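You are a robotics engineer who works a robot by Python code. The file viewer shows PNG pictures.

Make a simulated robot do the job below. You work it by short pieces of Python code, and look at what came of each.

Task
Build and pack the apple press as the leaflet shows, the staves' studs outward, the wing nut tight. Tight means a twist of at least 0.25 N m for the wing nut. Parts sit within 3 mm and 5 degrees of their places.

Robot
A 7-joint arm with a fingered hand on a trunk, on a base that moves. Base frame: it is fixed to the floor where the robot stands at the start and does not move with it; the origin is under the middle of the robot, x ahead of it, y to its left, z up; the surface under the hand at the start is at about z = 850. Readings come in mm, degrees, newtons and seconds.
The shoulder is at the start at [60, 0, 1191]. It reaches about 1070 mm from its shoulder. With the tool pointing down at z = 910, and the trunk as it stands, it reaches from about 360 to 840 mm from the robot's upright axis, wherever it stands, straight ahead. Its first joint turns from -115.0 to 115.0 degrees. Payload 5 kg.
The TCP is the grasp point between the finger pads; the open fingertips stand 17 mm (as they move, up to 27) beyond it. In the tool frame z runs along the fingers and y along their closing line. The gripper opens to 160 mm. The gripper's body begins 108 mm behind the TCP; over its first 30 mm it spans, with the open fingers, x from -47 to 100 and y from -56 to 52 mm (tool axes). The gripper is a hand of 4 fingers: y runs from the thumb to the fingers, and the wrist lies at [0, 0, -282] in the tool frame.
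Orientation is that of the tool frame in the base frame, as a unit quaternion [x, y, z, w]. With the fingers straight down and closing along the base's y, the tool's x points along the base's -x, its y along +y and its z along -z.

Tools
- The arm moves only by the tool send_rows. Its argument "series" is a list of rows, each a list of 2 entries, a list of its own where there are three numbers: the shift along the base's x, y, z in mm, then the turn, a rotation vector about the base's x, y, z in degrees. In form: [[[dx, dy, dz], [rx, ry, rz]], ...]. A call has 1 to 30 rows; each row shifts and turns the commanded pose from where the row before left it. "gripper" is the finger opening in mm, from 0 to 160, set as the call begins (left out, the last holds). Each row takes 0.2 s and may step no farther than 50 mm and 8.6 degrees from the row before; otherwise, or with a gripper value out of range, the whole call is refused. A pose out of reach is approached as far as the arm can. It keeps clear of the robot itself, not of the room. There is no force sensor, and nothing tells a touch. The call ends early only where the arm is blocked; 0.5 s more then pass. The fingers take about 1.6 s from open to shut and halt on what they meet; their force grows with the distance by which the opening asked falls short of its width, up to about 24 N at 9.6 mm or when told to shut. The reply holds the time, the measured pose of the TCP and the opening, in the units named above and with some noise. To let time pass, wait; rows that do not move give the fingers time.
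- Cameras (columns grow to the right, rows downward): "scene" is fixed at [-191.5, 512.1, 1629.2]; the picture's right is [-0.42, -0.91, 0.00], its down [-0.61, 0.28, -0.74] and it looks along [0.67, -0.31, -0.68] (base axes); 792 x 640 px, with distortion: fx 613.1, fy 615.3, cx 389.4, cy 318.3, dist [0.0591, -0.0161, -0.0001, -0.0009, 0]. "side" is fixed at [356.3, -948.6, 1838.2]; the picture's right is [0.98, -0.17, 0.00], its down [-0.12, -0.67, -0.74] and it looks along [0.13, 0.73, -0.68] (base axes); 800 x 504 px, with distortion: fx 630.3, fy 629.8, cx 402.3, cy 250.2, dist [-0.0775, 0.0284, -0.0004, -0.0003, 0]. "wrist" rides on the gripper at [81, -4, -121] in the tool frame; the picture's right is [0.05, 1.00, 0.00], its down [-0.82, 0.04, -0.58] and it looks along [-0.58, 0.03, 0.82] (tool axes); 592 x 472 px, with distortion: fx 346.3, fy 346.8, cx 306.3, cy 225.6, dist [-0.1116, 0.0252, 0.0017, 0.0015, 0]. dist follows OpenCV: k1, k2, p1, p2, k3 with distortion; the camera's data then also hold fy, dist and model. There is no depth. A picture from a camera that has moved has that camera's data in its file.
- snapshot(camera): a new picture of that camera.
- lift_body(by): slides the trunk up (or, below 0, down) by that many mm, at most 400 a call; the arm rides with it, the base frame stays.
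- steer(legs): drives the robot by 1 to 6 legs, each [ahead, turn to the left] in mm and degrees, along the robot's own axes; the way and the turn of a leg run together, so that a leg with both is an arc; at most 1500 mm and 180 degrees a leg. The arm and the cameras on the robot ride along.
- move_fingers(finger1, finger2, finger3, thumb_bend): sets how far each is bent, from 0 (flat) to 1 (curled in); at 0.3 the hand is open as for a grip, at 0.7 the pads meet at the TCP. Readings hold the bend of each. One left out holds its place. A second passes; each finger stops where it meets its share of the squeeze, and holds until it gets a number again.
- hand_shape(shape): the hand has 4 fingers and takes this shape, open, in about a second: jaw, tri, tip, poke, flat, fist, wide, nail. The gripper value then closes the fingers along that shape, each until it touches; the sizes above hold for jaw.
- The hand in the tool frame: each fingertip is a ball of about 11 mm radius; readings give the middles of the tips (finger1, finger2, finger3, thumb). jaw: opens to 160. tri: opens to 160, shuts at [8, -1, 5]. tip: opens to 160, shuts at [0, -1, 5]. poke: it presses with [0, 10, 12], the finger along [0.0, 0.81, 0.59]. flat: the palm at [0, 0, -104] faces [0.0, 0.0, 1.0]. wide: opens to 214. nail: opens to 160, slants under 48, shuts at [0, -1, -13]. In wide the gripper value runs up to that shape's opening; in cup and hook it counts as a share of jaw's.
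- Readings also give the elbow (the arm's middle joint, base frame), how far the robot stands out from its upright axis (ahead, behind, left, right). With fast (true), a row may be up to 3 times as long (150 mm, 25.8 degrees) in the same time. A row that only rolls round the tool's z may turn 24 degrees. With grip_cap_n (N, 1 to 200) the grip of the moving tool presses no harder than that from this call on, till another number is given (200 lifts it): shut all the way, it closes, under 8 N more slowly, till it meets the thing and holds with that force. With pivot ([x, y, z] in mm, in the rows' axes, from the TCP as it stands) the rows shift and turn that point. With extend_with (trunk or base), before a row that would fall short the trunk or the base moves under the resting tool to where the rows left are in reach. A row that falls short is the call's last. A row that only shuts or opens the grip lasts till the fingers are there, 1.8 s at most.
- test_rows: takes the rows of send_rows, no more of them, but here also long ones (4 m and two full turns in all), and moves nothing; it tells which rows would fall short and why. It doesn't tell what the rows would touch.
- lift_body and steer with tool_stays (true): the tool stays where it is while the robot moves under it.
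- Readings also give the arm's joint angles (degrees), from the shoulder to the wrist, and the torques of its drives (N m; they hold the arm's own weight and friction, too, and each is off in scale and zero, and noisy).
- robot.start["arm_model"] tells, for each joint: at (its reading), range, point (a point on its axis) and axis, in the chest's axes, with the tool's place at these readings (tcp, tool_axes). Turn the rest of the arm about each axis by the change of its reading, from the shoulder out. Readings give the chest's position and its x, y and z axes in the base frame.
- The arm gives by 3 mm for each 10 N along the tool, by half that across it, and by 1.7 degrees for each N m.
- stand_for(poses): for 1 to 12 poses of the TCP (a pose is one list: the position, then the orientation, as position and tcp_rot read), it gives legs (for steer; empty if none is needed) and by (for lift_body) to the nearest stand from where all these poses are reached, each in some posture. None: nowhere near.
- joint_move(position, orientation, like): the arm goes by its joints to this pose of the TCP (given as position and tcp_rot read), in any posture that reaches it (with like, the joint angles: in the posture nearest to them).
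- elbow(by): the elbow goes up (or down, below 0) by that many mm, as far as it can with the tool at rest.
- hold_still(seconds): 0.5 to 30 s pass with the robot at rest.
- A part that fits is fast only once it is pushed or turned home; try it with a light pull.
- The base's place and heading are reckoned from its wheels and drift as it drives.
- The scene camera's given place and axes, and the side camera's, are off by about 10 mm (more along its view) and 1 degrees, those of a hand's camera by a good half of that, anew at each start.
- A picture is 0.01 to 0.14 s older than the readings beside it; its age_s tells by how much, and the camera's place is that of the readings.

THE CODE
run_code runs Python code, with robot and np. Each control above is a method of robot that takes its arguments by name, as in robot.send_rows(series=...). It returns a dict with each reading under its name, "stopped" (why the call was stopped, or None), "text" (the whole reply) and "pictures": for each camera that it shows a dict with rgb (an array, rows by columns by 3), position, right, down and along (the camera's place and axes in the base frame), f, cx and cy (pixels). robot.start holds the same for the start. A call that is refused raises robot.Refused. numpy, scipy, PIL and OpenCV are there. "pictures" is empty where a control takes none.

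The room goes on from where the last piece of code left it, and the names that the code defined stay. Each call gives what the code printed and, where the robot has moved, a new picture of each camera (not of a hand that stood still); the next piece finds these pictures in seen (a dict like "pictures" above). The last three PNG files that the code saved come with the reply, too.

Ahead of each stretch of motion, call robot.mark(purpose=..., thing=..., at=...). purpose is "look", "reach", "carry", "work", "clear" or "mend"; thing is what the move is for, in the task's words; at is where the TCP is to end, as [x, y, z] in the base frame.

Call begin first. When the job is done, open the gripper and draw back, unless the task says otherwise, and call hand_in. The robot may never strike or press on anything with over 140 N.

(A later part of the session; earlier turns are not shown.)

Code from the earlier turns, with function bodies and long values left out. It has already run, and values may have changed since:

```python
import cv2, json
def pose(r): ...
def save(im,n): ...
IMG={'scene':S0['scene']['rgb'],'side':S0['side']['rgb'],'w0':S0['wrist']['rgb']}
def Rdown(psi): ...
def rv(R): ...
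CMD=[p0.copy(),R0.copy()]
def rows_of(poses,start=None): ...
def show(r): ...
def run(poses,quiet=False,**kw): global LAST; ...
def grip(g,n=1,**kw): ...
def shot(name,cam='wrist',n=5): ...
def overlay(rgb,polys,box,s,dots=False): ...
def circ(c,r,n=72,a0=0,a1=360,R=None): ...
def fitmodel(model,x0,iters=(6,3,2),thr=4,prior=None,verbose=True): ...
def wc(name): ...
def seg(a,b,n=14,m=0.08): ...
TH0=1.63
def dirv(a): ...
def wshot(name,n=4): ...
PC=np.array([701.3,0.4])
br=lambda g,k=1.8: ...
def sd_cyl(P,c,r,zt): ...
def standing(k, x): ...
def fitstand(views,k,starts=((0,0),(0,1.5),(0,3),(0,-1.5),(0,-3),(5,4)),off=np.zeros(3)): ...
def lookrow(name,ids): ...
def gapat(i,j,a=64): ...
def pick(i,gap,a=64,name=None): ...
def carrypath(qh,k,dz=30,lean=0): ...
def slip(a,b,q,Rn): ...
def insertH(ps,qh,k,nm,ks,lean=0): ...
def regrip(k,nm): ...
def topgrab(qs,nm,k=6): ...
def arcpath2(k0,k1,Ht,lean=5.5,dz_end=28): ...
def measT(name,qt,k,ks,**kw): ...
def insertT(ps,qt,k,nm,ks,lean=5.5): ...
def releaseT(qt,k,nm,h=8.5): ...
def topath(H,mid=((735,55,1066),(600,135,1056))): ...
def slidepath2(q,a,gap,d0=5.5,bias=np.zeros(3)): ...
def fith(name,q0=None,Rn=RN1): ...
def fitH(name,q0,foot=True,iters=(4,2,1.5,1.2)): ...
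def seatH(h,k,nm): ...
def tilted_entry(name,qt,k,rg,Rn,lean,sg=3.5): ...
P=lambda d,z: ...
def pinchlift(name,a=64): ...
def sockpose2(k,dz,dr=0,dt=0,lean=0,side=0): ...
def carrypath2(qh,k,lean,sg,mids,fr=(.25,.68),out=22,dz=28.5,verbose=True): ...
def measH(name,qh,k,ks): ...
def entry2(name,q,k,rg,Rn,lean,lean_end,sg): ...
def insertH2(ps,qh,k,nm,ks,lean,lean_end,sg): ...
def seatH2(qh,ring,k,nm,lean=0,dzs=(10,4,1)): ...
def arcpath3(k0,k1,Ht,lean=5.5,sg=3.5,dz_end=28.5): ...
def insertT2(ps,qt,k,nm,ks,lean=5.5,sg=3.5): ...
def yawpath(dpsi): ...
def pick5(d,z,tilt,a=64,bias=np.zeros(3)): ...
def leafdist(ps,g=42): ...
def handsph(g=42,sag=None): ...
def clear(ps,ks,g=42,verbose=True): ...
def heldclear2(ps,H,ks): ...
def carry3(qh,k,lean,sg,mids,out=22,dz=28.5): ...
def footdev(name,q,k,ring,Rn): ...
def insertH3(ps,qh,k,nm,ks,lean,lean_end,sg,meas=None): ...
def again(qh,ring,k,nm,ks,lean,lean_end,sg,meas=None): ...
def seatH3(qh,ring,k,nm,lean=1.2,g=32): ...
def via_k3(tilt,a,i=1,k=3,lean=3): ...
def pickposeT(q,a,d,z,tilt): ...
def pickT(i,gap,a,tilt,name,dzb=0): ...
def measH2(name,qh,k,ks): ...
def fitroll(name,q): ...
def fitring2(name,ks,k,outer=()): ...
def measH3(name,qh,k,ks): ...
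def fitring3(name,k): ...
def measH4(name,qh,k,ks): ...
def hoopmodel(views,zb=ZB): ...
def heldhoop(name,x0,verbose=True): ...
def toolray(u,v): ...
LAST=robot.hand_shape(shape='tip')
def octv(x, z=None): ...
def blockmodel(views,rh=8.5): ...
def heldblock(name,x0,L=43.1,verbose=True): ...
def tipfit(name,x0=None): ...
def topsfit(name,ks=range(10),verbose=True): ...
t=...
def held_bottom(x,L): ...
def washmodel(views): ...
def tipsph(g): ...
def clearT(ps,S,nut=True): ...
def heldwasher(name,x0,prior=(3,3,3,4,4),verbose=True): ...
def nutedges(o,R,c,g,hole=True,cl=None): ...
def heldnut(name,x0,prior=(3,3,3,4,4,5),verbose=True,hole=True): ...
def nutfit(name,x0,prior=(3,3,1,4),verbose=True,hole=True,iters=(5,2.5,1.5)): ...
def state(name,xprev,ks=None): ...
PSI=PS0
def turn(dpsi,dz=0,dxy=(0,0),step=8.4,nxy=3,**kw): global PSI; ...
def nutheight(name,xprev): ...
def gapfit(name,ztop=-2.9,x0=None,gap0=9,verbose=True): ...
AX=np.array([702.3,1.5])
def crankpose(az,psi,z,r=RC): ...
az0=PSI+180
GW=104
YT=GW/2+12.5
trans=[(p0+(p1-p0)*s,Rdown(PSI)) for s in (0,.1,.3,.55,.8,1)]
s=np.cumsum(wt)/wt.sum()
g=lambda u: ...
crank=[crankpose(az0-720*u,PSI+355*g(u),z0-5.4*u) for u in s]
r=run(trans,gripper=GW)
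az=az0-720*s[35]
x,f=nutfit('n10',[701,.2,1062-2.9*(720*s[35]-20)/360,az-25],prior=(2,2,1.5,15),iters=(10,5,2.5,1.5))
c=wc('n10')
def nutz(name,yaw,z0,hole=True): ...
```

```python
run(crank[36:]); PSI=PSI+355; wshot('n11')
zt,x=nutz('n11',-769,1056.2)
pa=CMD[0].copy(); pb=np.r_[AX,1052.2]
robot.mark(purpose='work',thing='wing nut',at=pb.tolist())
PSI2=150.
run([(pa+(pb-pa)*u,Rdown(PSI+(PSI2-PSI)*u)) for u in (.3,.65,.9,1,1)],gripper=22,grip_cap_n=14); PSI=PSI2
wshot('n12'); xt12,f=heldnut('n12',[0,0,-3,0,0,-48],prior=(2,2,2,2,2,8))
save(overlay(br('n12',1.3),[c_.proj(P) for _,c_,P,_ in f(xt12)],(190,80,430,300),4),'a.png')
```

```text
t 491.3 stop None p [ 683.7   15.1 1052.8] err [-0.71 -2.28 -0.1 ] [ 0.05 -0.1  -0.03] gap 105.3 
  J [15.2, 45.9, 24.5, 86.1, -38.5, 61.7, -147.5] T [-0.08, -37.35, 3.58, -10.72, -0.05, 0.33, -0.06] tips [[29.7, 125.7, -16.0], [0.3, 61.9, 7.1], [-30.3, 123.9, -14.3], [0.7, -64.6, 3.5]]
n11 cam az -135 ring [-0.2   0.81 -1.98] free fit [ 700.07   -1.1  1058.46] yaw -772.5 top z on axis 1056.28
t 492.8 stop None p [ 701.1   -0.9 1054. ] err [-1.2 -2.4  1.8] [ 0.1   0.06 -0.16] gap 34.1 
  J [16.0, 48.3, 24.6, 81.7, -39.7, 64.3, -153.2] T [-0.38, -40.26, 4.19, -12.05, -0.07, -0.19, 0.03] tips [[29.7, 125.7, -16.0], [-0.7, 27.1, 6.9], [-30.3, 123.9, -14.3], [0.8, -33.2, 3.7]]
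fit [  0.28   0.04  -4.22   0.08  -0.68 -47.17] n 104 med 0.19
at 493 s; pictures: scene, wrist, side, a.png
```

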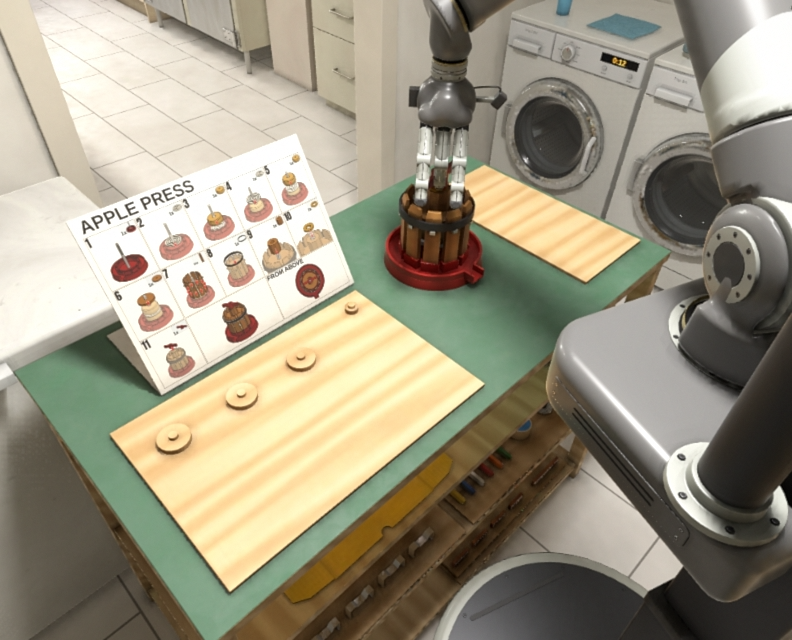

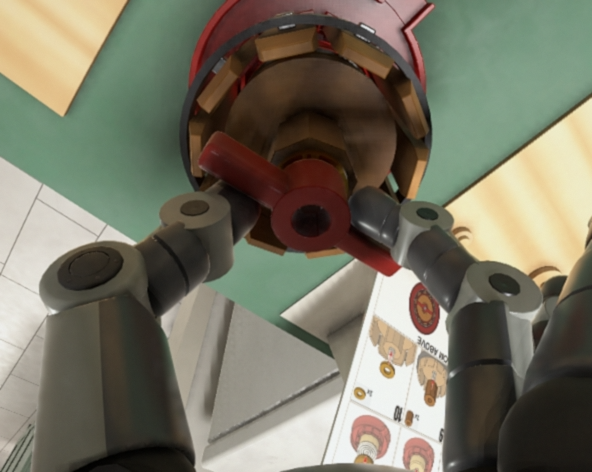

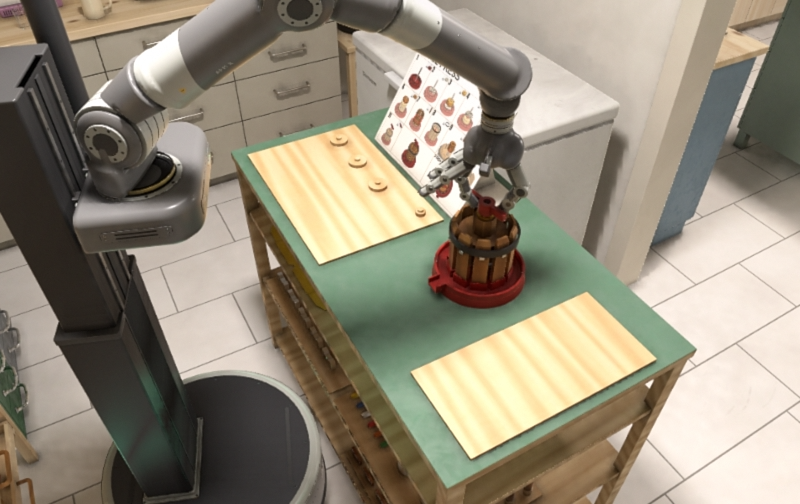

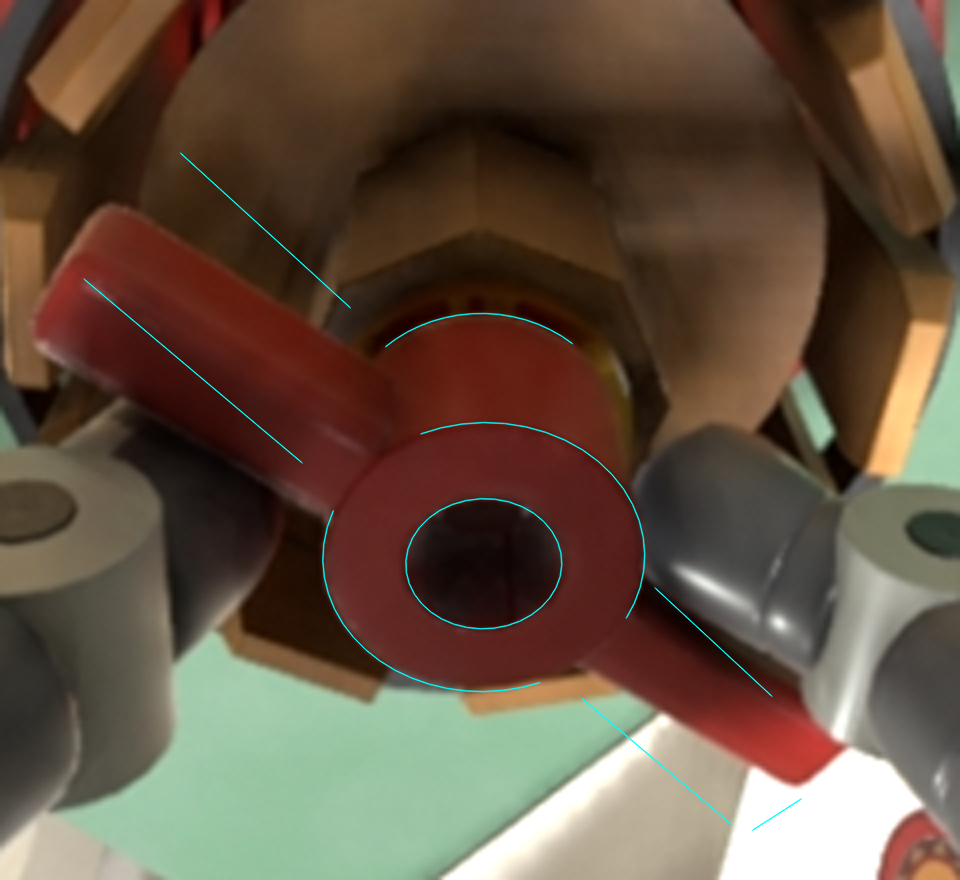

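```python
def feel(n=6):
    T=[];E=[]
    for i in range(n):
        r=robot.snapshot(camera='side'); T.append(r['joint torques'][6]); p,R=pose(r); E.append(rv(R@CMD[1].T)[2])
    return np.mean(T),np.mean(E),r
log=[]
for i in range(24):
    r=turn(-12,dz=-.1,step=6.01,quiet=True); t7=r['joint torques'][6]; e=rv(pose(r)[1]@CMD[1].T)[2]
    log.append((PSI,t7,round(e,2),r['finger_gap'],round(r['position'][2],1))); print(log[-1])
    if t7>.14: break
t,e,r=feel(); print('T7 %.3f yaw err %.2f'%(t,e)); show(r)
wshot('n13'); xt13,f=heldnut('n13',[0,0,-3.5,0,0,-52],prior=(2,2,2,2,2,8))
save(overlay(br('n13',1.3),[c_.proj(P) for _,c_,P,_ in f(xt13)],(190,80,430,300),4),'a.png')
```

```text
(138.0, -0.01, np.float64(0.05), 32.5, 1051.5)
(126.0, -0.04, np.float64(0.47), 31.0, 1051.6)
(114.0, 0.01, np.float64(0.37), 31.0, 1052.4)
(102.0, 0.01, np.float64(0.29), 30.9, 1052.4)
(90.0, -0.07, np.float64(0.0), 30.9, 1052.3)
(78.0, -0.04, np.float64(0.07), 30.5, 1052.1)
(66.0, -0.07, np.float64(0.23), 30.5, 1051.1)
(54.0, 0.02, np.float64(0.25), 30.5, 1051.1)
(42.0, -0.02, np.float64(0.35), 30.5, 1051.3)
(30.0, 0.01, np.float64(0.16), 30.5, 1051.2)
(18.0, -0.01, np.float64(0.3), 30.5, 1050.7)
(6.0, 0.0, np.float64(0.32), 30.3, 1050.8)
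(-6.0, 0.0, np.float64(0.16), 29.8, 1050.2)
(-18.0, -0.01, np.float64(0.02), 29.8, 1050.1)
(-30.0, -0.04, np.float64(-0.16), 29.8, 1051.0)
(-42.0, -0.03, np.float64(-0.1), 29.8, 1050.8)
(-54.0, 0.07, np.float64(-0.25), 29.8, 1051.1)
(-66.0, -0.02, np.float64(0.01), 29.8, 1051.0)
(-78.0, 0.0, np.float64(-0.07), 29.8, 1050.6)
(-90.0, -0.16, np.float64(0.23), 29.8, 1050.5)
(-102.0, -0.06, np.float64(-0.17), 29.8, 1050.5)
(-114.0, 0.02, np.float64(-0.24), 29.8, 1050.3)
(-126.0, -0.07, np.float64(-0.11), 29.8, 1050.1)
(-138.0, 0.0, np.float64(-0.16), 29.8, 1049.9)
Traceback (most recent call last):
  File "code216", line 11, in <module>
    t,e,r=feel(); print('T7 %.3f yaw err %.2f'%(t,e)); show(r)
          ~~~~^^
  File "code216", line 4, in feel
    r=robot.snapshot(camera='side'); T.append(r['joint torques'][6]); p,R=pose(r); E.append(rv(R@CMD[1].T)[2])
                                              ~^^^^^^^^^^^^^^^^^
KeyError: 'joint torques'
at 511 s; pictures: scene, wrist, side
```

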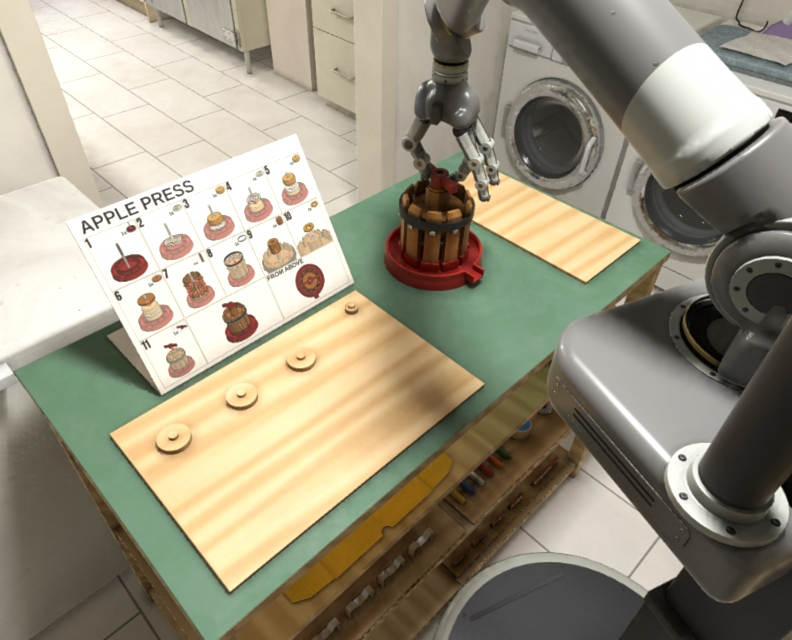

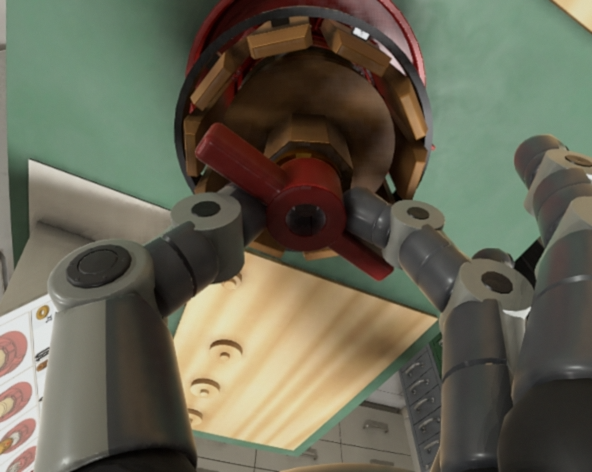

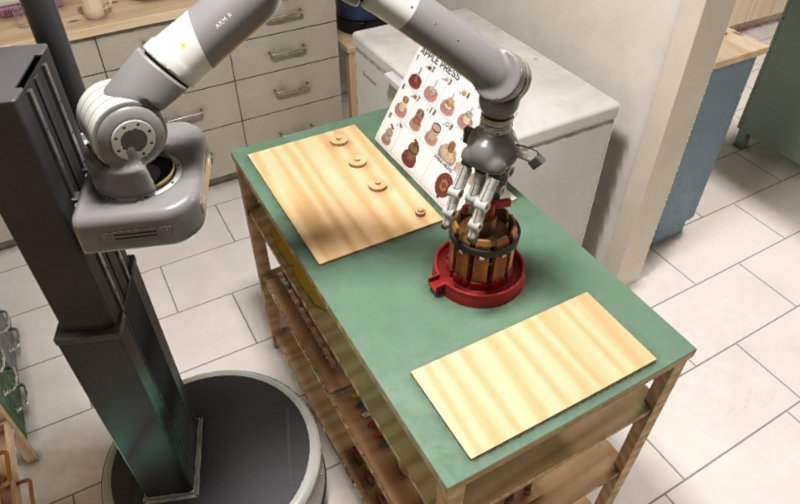

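```python
show(LAST); print(LAST["joints allow a turn about the tool's z of"])
wshot('n13'); xt13,f=heldnut('n13',[0,0,-3.5,0,0,-52],prior=(2,2,2,2,2,8))
zt,x=nutz('n13',PSI+180-38,1053.7)
save(np.hstack([overlay(br('n13',1.8),[],(250,130,370,260),7),overlay(br('n12',1.8),[],(250,130,370,260),7)]),'a.png')
shot('sc40','scene'); shot('sd40','side')
save(np.hstack([cv2.resize(IMG['sc40'][150:230,400:480],None,fx=10,fy=10,interpolation=cv2.INTER_CUBIC),cv2.resize(IMG['sd40'][180:260,445:525],None,fx=10,fy=10,interpolation=cv2.INTER_CUBIC)]),'b.png')
```

```text
t 510.7 stop None p [ 699.1   -0.5 1049.9] err [-3.2 -2.   0.1] [ 0.2   0.16 -0.16] gap 29.8 
  J [-25.8, 53.7, -41.5, 81.8, 19.3, 69.9, 94.8] T [-1.48, -36.8, -7.86, -11.65, 0.39, -0.92, 0.0] tips [[30.4, 94.5, 4.8], [0.6, 21.4, 5.7], [-29.8, 94.3, 5.4], [0.2, -29.8, 3.1]]
[130.0, -310.0]
fit [  0.45  -2.01  -3.92   0.68   0.28 -52.23] n 120 med 0.32
n13 cam az -45 ring [-0.29  0.54 -1.31] free fit [ 701.55   -0.5  1055.13] yaw 4.8 top z on axis 1053.85
at 511 s; pictures: a.png, b.png
```

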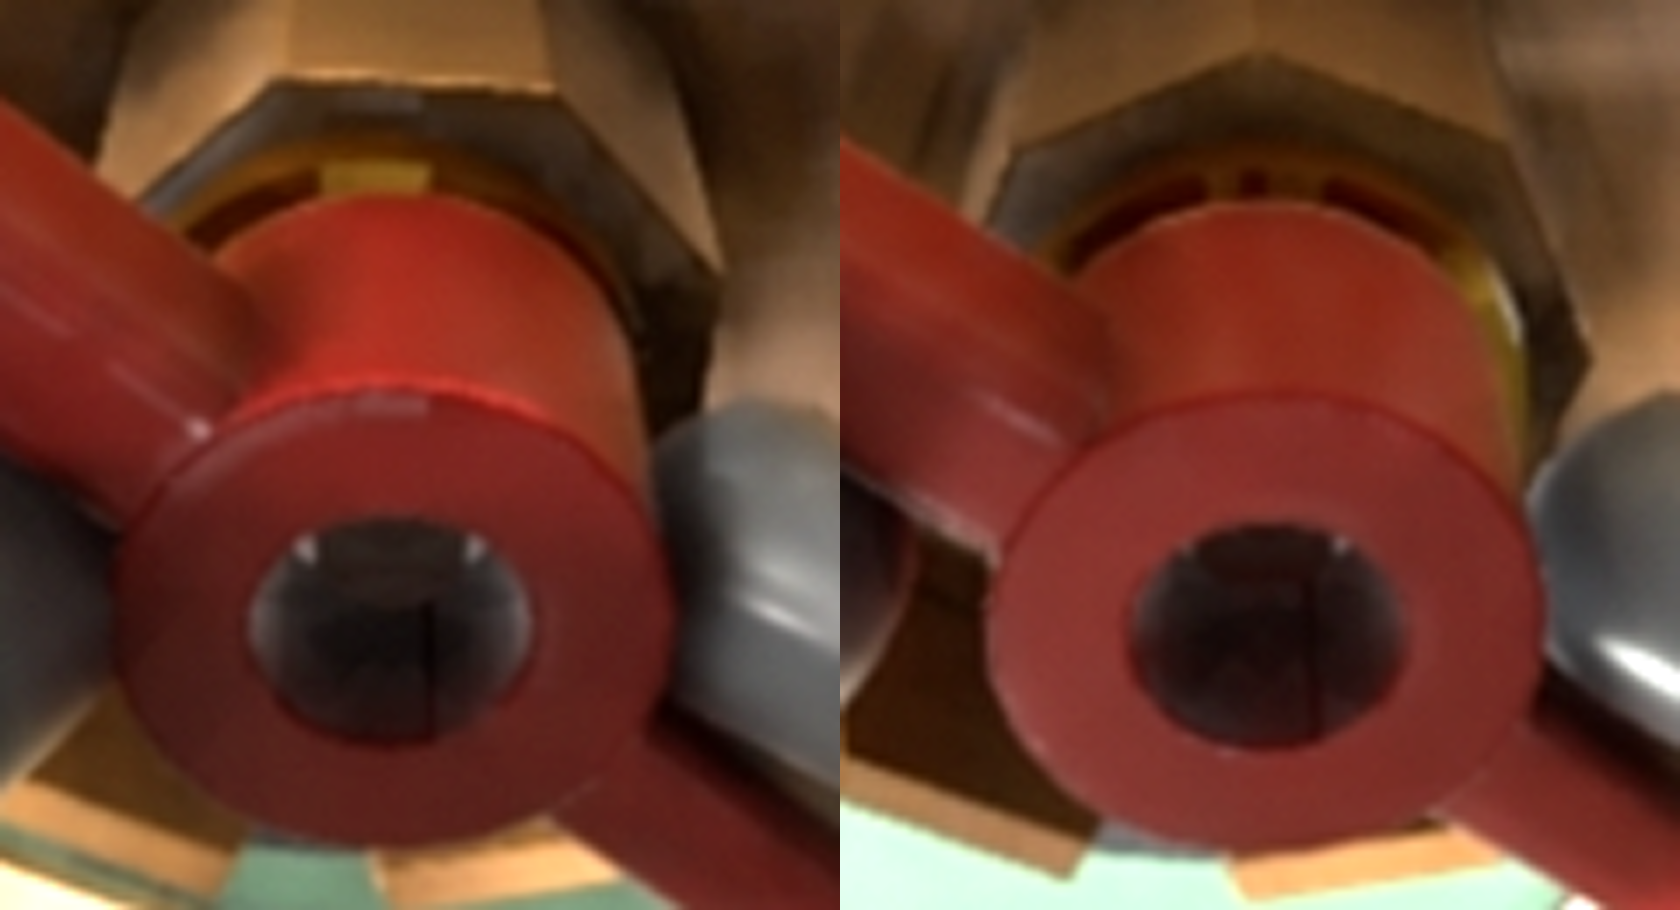

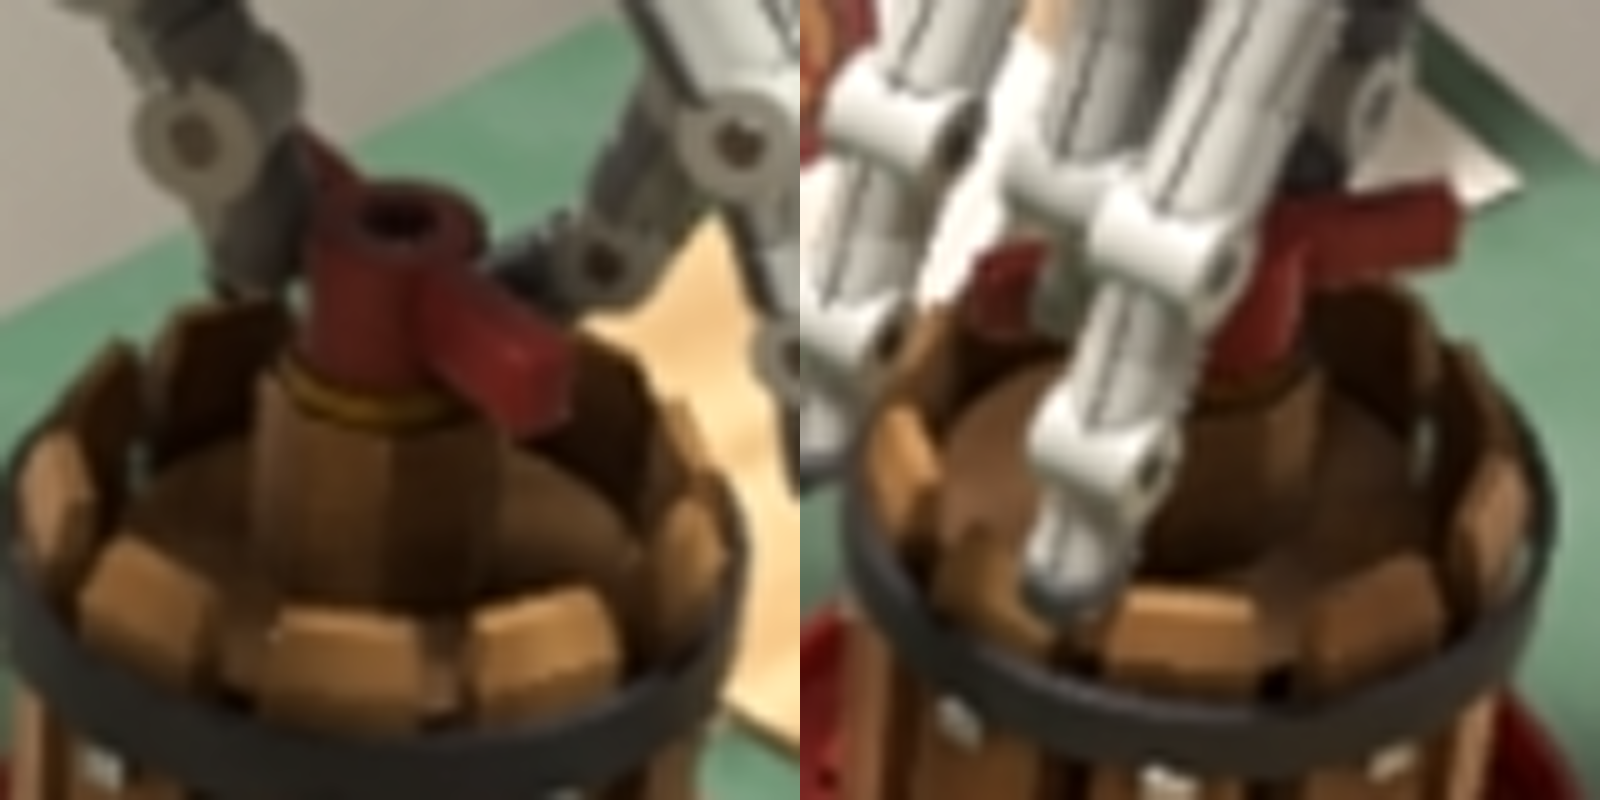

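```python
def feel(n=5):
    global LAST
    T=[];E=[]
    for i in range(n):
        r=robot.hold_still(seconds=.5); LAST=r; T.append(r['joint torques'][6]); p,R=pose(r); E.append(rv(R@CMD[1].T)[2])
    print('T7',T,'mean %.3f'%np.mean(T),'yaw err %.2f'%np.mean(E)); return np.mean(T),np.mean(E)
for i in range(10):
    r=turn(-12,dz=-.08,dxy=((-.4,-.1) if i<2 else (0,0)),nxy=2,step=6.01,quiet=True); t7=r['joint torques'][6]; e=rv(pose(r)[1]@CMD[1].T)[2]
    log.append((PSI,t7,round(e,2),r['finger_gap'],round(r['position'][2],1))); print(log[-1])
    if t7>.13: break
show(r); print(LAST["joints allow a turn about the tool's z of"])
wshot('n14'); xt14,f=heldnut('n14',xt13,prior=(2,2,2,2,2,8))
save(overlay(br('n14',1.3),[c_.proj(P) for _,c_,P,_ in f(xt14)],(170,80,430,300),4),'a.png')
```

```text
(-150.0, -0.01, np.float64(-0.16), 29.8, 1049.2)
(-162.0, -0.02, np.float64(0.14), 29.8, 1049.1)
(-174.0, -0.04, np.float64(-0.16), 29.8, 1048.3)
(-186.0, -0.08, np.float64(-0.0), 29.8, 1048.2)
(-198.0, -0.09, np.float64(0.18), 29.7, 1049.2)
(-210.0, -0.05, np.float64(-0.1), 29.7, 1049.1)
(-222.0, -0.04, np.float64(-0.2), 29.7, 1049.1)
(-234.0, -0.01, np.float64(0.25), 29.7, 1048.9)
(-246.0, -0.03, np.float64(-0.1), 29.7, 1049.1)
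(-258.0, -0.01, np.float64(0.06), 29.5, 1048.6)
t 518.2 stop None p [ 701.     3.6 1048.6] err [-0.5  2.3 -0.4] [ 0.25 -0.2   0.06] gap 29.5 
  J [-40.0, 98.4, -103.7, 82.0, 55.0, 128.0, 172.4] T [2.05, -36.25, -14.7, 4.85, -0.67, -1.18, -0.01] tips [[30.4, 94.5, 4.8], [0.6, 21.4, 5.7], [-29.8, 94.3, 5.4], [-0.2, -29.2, 3.6]]
[10.0, -360.0]
fit [  0.5   -2.34  -3.77  -0.26  -0.5  -53.58] n 112 med 0.21
at 518 s; pictures: scene, wrist, side, a.png
```

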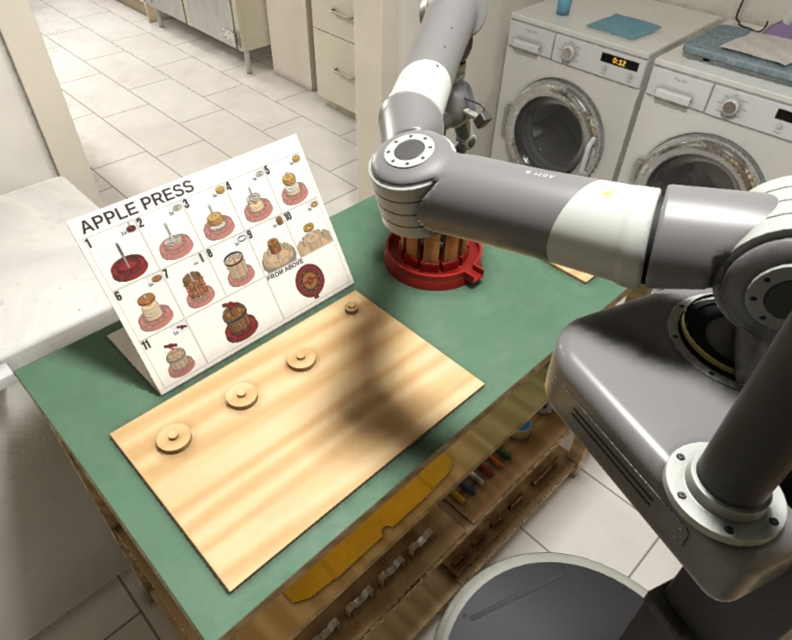

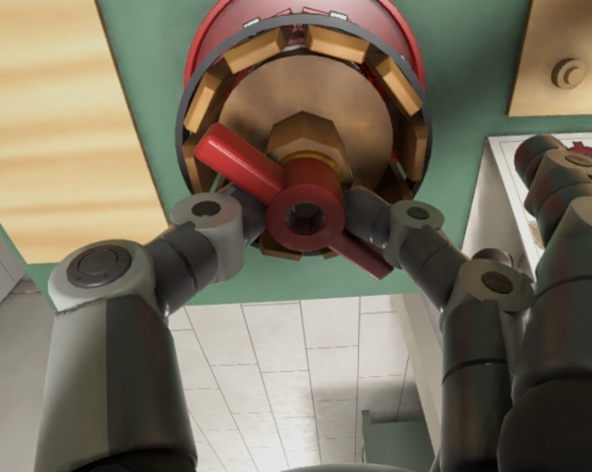

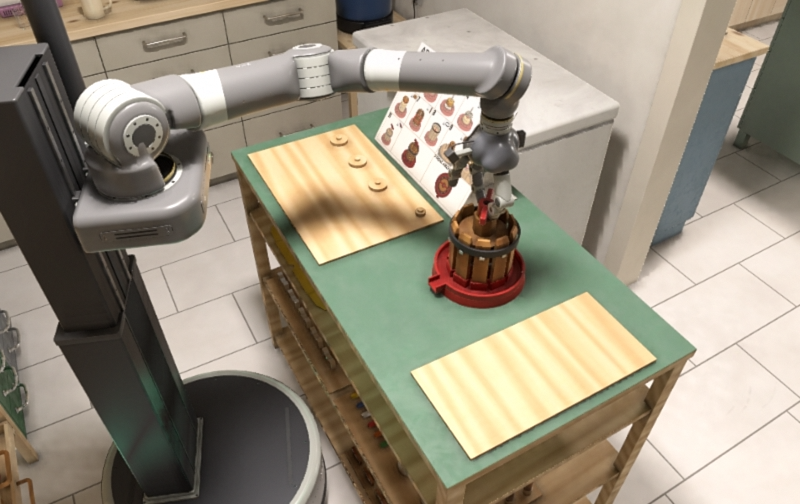

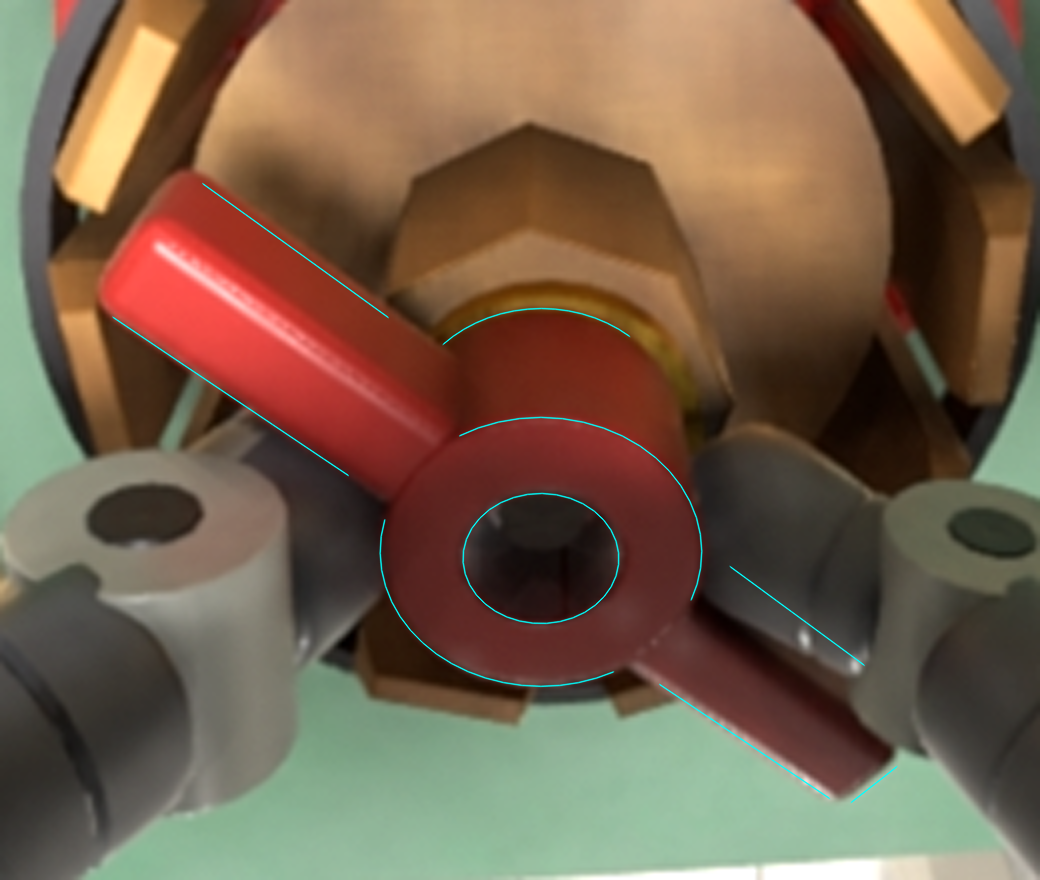

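```python
zt,x=nutz('n14',PSI+180-37,1052.9)
def stackfit(name,zt):
    c=wc(name); rgb=IMG[name]; az=np.degrees(np.arctan2(c.t[1]-PC[1],c.t[0]-PC[0])); k0=int(round((az-TH0)/36))
    xr,fr=topsfit(name,ks=[(k0+d)%10 for d in range(-2,3)],verbose=False); return c,rgb,az,xr
names=['b7','r5','n3','n4','n6','n7','n9','n10','n11','n12','n13','n14']
D={n:stackfit(n,0) for n in names}
def fblk(x,ns):
    out=[]
    for n in ns:
        c,rgb,az,xr=D[n]; Vv=octv([x[0],x[1],x[2],22.0,x[3]])+xr
        for i in range(8):
            a=x[3]+45*(i+1); d=(a-az+180)%360-180
            if -35<d<55 or (n in('b7','r5') and abs(d)<100): out.append((rgb,c,seg(Vv[i],Vv[i+1],8,.15),'edge'))
    return out
xb=fitmodel(lambda x:fblk(x,names[:8]),[700.8,0,1022,-3.4],iters=(4,2,1.5),thr=2)
for n in names:
    z=fitmodel(lambda z:fblk([xb[0],xb[1],z[0],xb[3]],[n]),[xb[2]],iters=(3,1.5),thr=2,verbose=False); print(n,'az %.0f'%D[n][2],'block top %.2f'%z[0])
def fw(x,ns):
    out=[]
    for n in ns:
        c,rgb,az,xr=D[n]; out.append((rgb,c,circ(np.array([x[0],x[1],x[2]])+xr,18.95,14,az-25,az+15),'edge'))
    return out
xwb=fitmodel(lambda x:fw(x,names[1:]),[701.3,1.2,xb[2]],iters=(1.5,1.2),thr=2)
ims=[]
for n in names[4:]:
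    c,rgb,az,xr=D[n]; uv=c.proj((np.array([701,0,1027])+xr+17*dirv(az))[None])[0].astype(int)
    ims.append(overlay(br(n,1.7),[c.proj(P) for _,_,P,_ in fblk(xb,[n])+fw(xwb,[n])+fw(xwb+[0,0,4.9],[n])],(uv[0]-35,uv[1]-30,uv[0]+35,uv[1]+25),6))
save(np.vstack([np.hstack(ims[:4]),np.hstack(ims[4:])]),'a.png')
```

```text
n14 cam az -165 ring [ 0.18  0.49 -0.81] free fit [ 700.63   -0.27 1053.09] yaw -114.9 top z on axis 1052.57
fit [ 700.7     0.25 1021.51   -3.74] n 157 med 0.37
b7 az 1 block top 1020.94
r5 az -5 block top 1021.83
n3 az -144 block top 1019.48
n4 az -144 block top 1019.53
n6 az 117 block top 1021.69
n7 az -114 block top 1019.84
n9 az -100 block top 1020.73
n10 az 152 block top 1021.89
n11 az -135 block top 1020.01
n12 az -115 block top 1020.01
n13 az -45 block top 1021.83
n14 az -165 block top 1020.64
fit [ 701.53    1.17 1021.66] n 123 med 0.26
at 518 s; pictures: a.png
```

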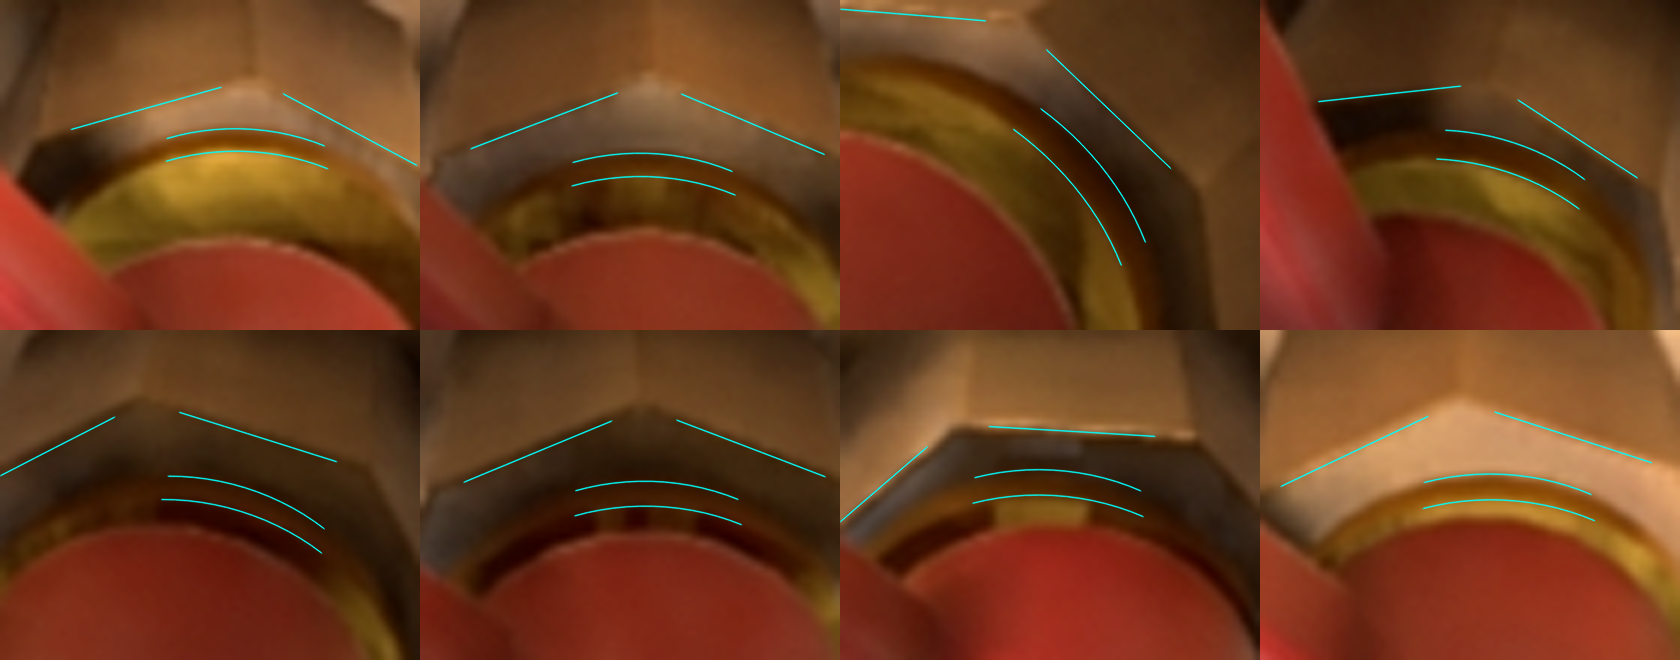

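```python
p=np.r_[AX+[-.3,0],CMD[0][2]]; zg=1048.6; zu=1077
seq=[(p[2],0),(p[2]+6,6),(p[2]+17,18),(zu-2,38)]+[(zu,a) for a in np.linspace(60,354,15)]+[(zu-1,365),(zu-7,369),(zu-17,370),(zg+3,370),(zg,370)]
ps=[(np.r_[p[:2],z],Rdown(PSI+a)) for z,a in seq]
print(robot.test_rows(series=rows_of(ps))['text'][:300])
robot.mark(purpose='reach',thing='wing nut',at=ps[-1][0].tolist())
r=run(ps[:1],gripper=48)
r=run(ps[1:],fast=True); PSI+=370
wshot('n15'); xt15,f=heldnut('n15',[0,0,-3.5,0,0,-43],prior=(2,2,2,2,2,8))
save(overlay(br('n15',1.3),[c_.proj(P) for _,c_,P,_ in f(xt15)],(170,80,430,300),4),'a.png')
```

```text
every row is in reach
fingertips at the last pose, as now bent (base frame): [[638.0, 76.0, 1044.0], [693.0, 20.0, 1042.0], [693.0, 99.0, 1043.0], [712.0, -27.0, 1044.0]]
t 519.7 stop None p [ 701.1   -0.4 1047.9] err [-0.9 -1.9 -1.1] [ 0.13 -0.1   0.06] gap 48.4 
  J [-39.8, 98.4, -103.7, 81.8, 54.9, 128.0, 172.3] T [0.11, -37.81, -14.66, 3.33, 0.15, 0.16, -0.05] tips [[29.3, 124.1, -14.3], [-0.2, 35.9, 6.9], [-29.7, 121.3, -11.0], [-0.3, -36.5, 3.8]]
t 524.9 stop None p [ 701.7   -0.1 1047.5] err [-0.3 -1.6 -1.1] [-0.02  0.11  0.01] gap 48.2 
  J [-15.3, 48.6, -23.5, 81.7, 4.4, 63.4, -142.9] T [0.06, -40.93, -4.73, -11.1, 0.04, 0.1, -0.09] tips [[29.9, 124.4, -14.2], [-0.2, 33.9, 6.4], [-30.3, 123.9, -15.7], [-0.3, -36.5, 3.8]]
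fit [  0.78   0.25  -4.65   1.78  -0.86 -43.71] n 122 med 0.26
at 525 s; pictures: scene, wrist, side, a.png
```

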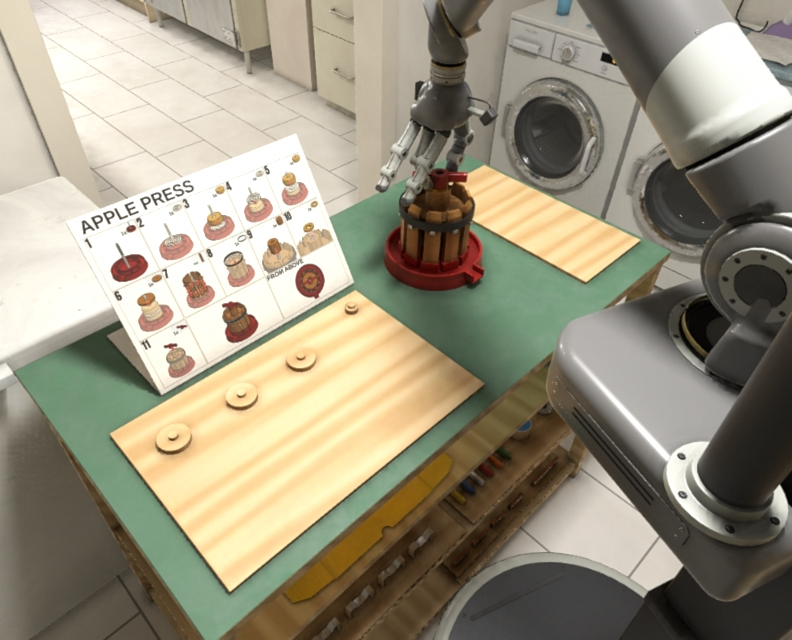

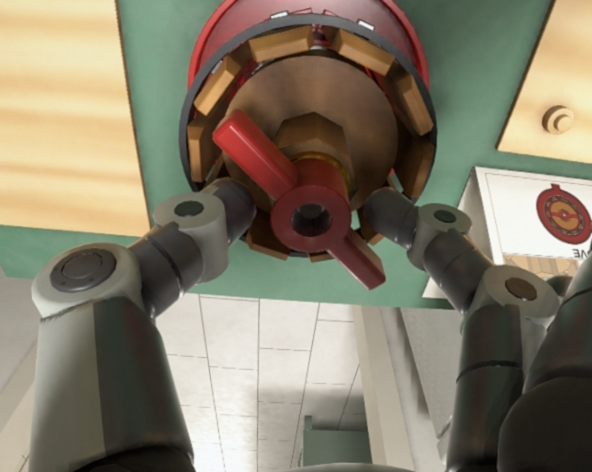

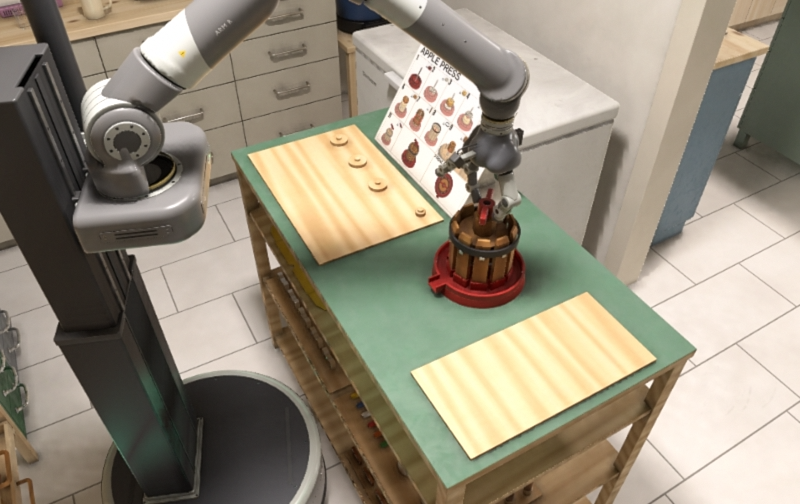

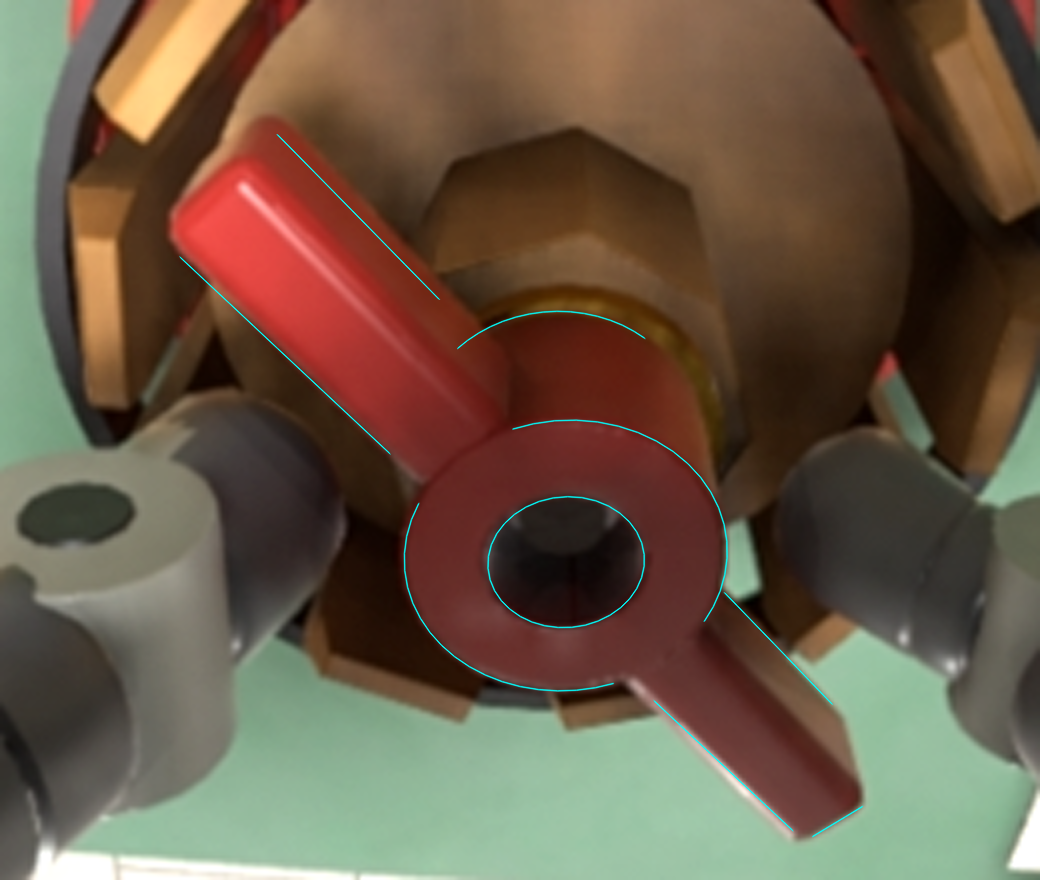

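```python
robot.mark(purpose='work',thing='wing nut',at=CMD[0].tolist())
grip(20,1,grip_cap_n=20)
for i in range(20):
    r=turn(-12,dz=-.06,step=6.01,quiet=True); t7=r['joint torques'][6]; e=rv(pose(r)[1]@CMD[1].T)[2]
    log.append((PSI,t7,round(float(e),2),r['finger_gap'],round(r['position'][2],1))); print(log[-1])
    if t7>.12: break
show(r); print(LAST["joints allow a turn about the tool's z of"])
wshot('n16'); xt16,f=heldnut('n16',[0,0,-4,0,0,-48],prior=(2,2,2,2,2,8))
save(overlay(br('n16',1.3),[c_.proj(P) for _,c_,P,_ in f(xt16)],(170,80,430,300),4),'a.png')
```

```text
t 526.6 stop None p [ 700.8   -0.5 1046.9] err [-1.2 -2.  -1.7] [-0.02  0.11  0.01] gap 30.8 
  J [-15.2, 48.6, -23.4, 81.8, 4.4, 63.4, -143.1] T [1.32, -44.46, -6.28, -13.47, -0.28, -0.25, -0.07] tips [[29.6, 100.4, 2.0], [0.2, 24.7, 5.9], [-30.6, 102.8, 2.2], [0.6, -26.1, 2.9]]
(100.0, -0.02, 0.1, 30.6, 1046.9)
(88.0, 0.03, 0.62, 30.5, 1047.0)
(76.0, 0.1, 0.45, 29.2, 1047.4)
(64.0, 0.2, 0.71, 29.0, 1046.8)
t 529.8 stop None p [ 701.5    0.2 1046.8] err [-0.5  -1.3  -1.56] [0.27 0.17 0.71] gap 29.0 
  J [-21.8, 51.6, -34.6, 81.5, 13.9, 67.1, -103.5] T [0.66, -43.46, -8.54, -13.72, 0.22, -0.17, 0.2] tips [[30.5, 99.3, 3.1], [0.1, 22.9, 5.9], [-30.5, 99.9, 3.0], [0.6, -26.1, 2.9]]
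[330.0, -110.0]
fit [  1.3    0.23  -5.58   0.23  -1.42 -48.62] n 111 med 0.23
at 530 s; pictures: scene, wrist, side, a.png
```

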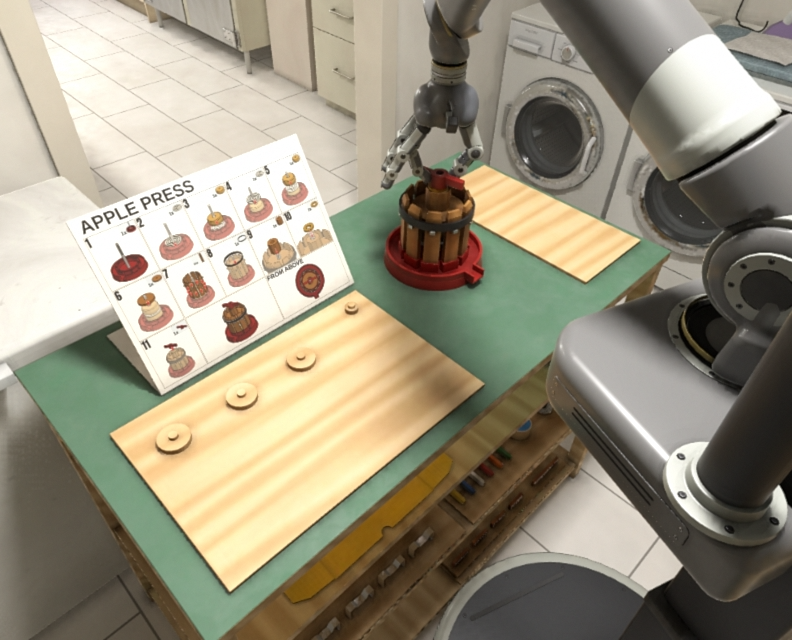

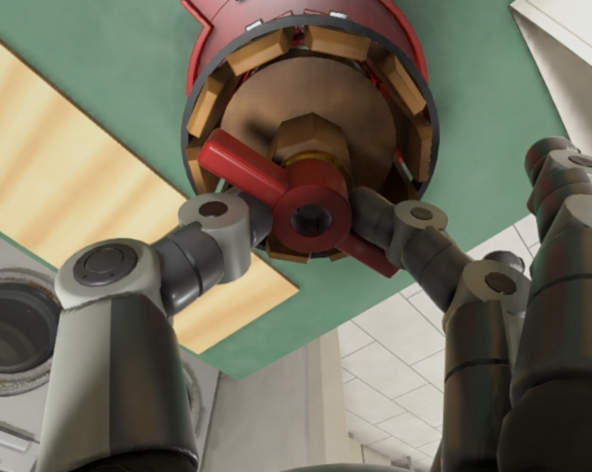

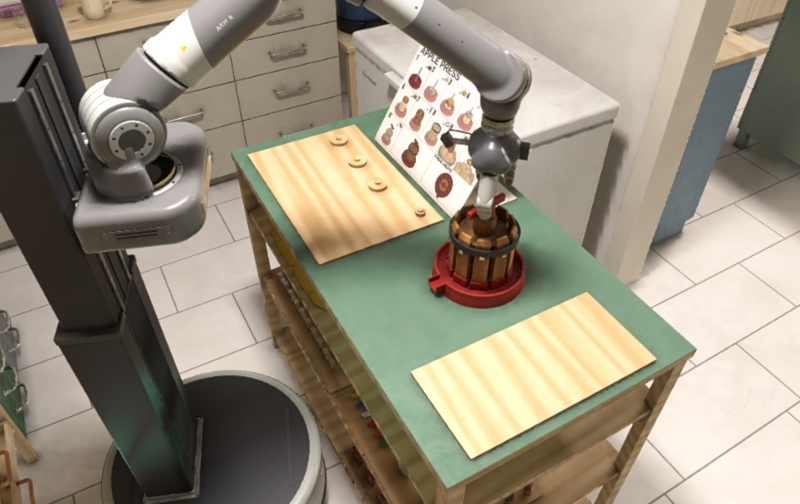

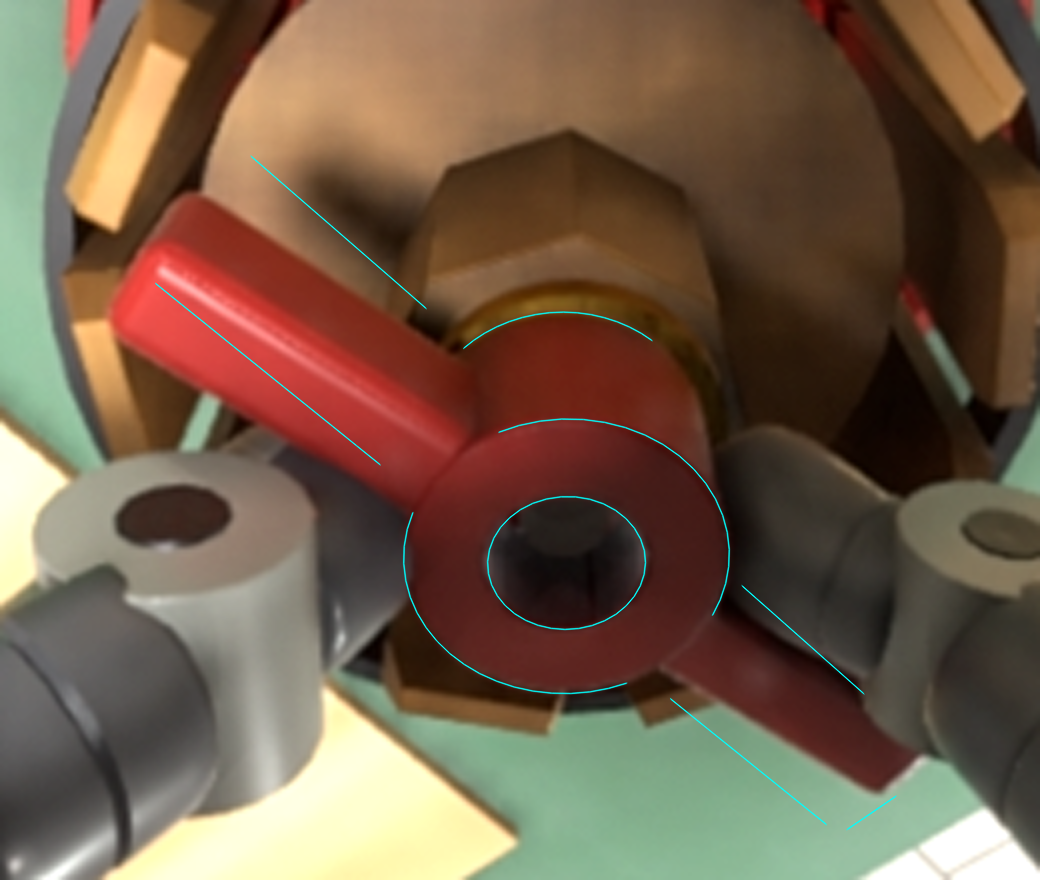

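```python
for i in range(8):
    r=turn(-4,step=4.01,quiet=True); t7=r['joint torques'][6]; e=rv(pose(r)[1]@CMD[1].T)[2]
    log.append((PSI,t7,round(float(e),2),r['finger_gap'],round(r['position'][2],1))); print(log[-1])
    if t7>.40: break
show(r); feel(3)
wshot('n17'); xt17,f=heldnut('n17',[0.5,0,-4.5,0,0,-58],prior=(2,2,2,2,2,8)); xt16,_=heldnut('n16',[0.5,0,-4.5,0,0,-57],prior=(2,2,2,2,2,8))
save(overlay(br('n17',1.3),[c_.proj(P) for _,c_,P,_ in f(xt17)],(170,80,430,300),4),'a.png')
```

```text
(60.0, 0.38, 0.82, 28.9, 1046.8)
(56.0, 0.28, 1.12, 28.6, 1046.8)
(52.0, 0.49, 1.42, 28.1, 1046.8)
t 531.3 stop None p [ 701.4    0.3 1046.8] err [-0.6  -1.2  -1.56] [0.07 0.22 1.42] gap 28.1 
  J [-24.0, 52.8, -38.4, 81.5, 17.0, 68.4, -94.6] T [0.91, -43.86, -10.53, -12.62, 0.11, 0.2, 0.49] tips [[30.5, 99.3, 3.1], [0.1, 22.9, 5.9], [-30.5, 99.9, 3.0], [-0.5, -24.8, 3.0]]
T7 [0.44, 0.43, 0.52] mean 0.463 yaw err 1.20
fit [  1.19   0.14  -5.46   0.67  -1.39 -57.34] n 113 med 0.18
fit [  1.16   0.3   -5.37   0.48  -1.32 -56.66] n 128 med 0.26
at 533 s; pictures: scene, wrist, side, a.png
```

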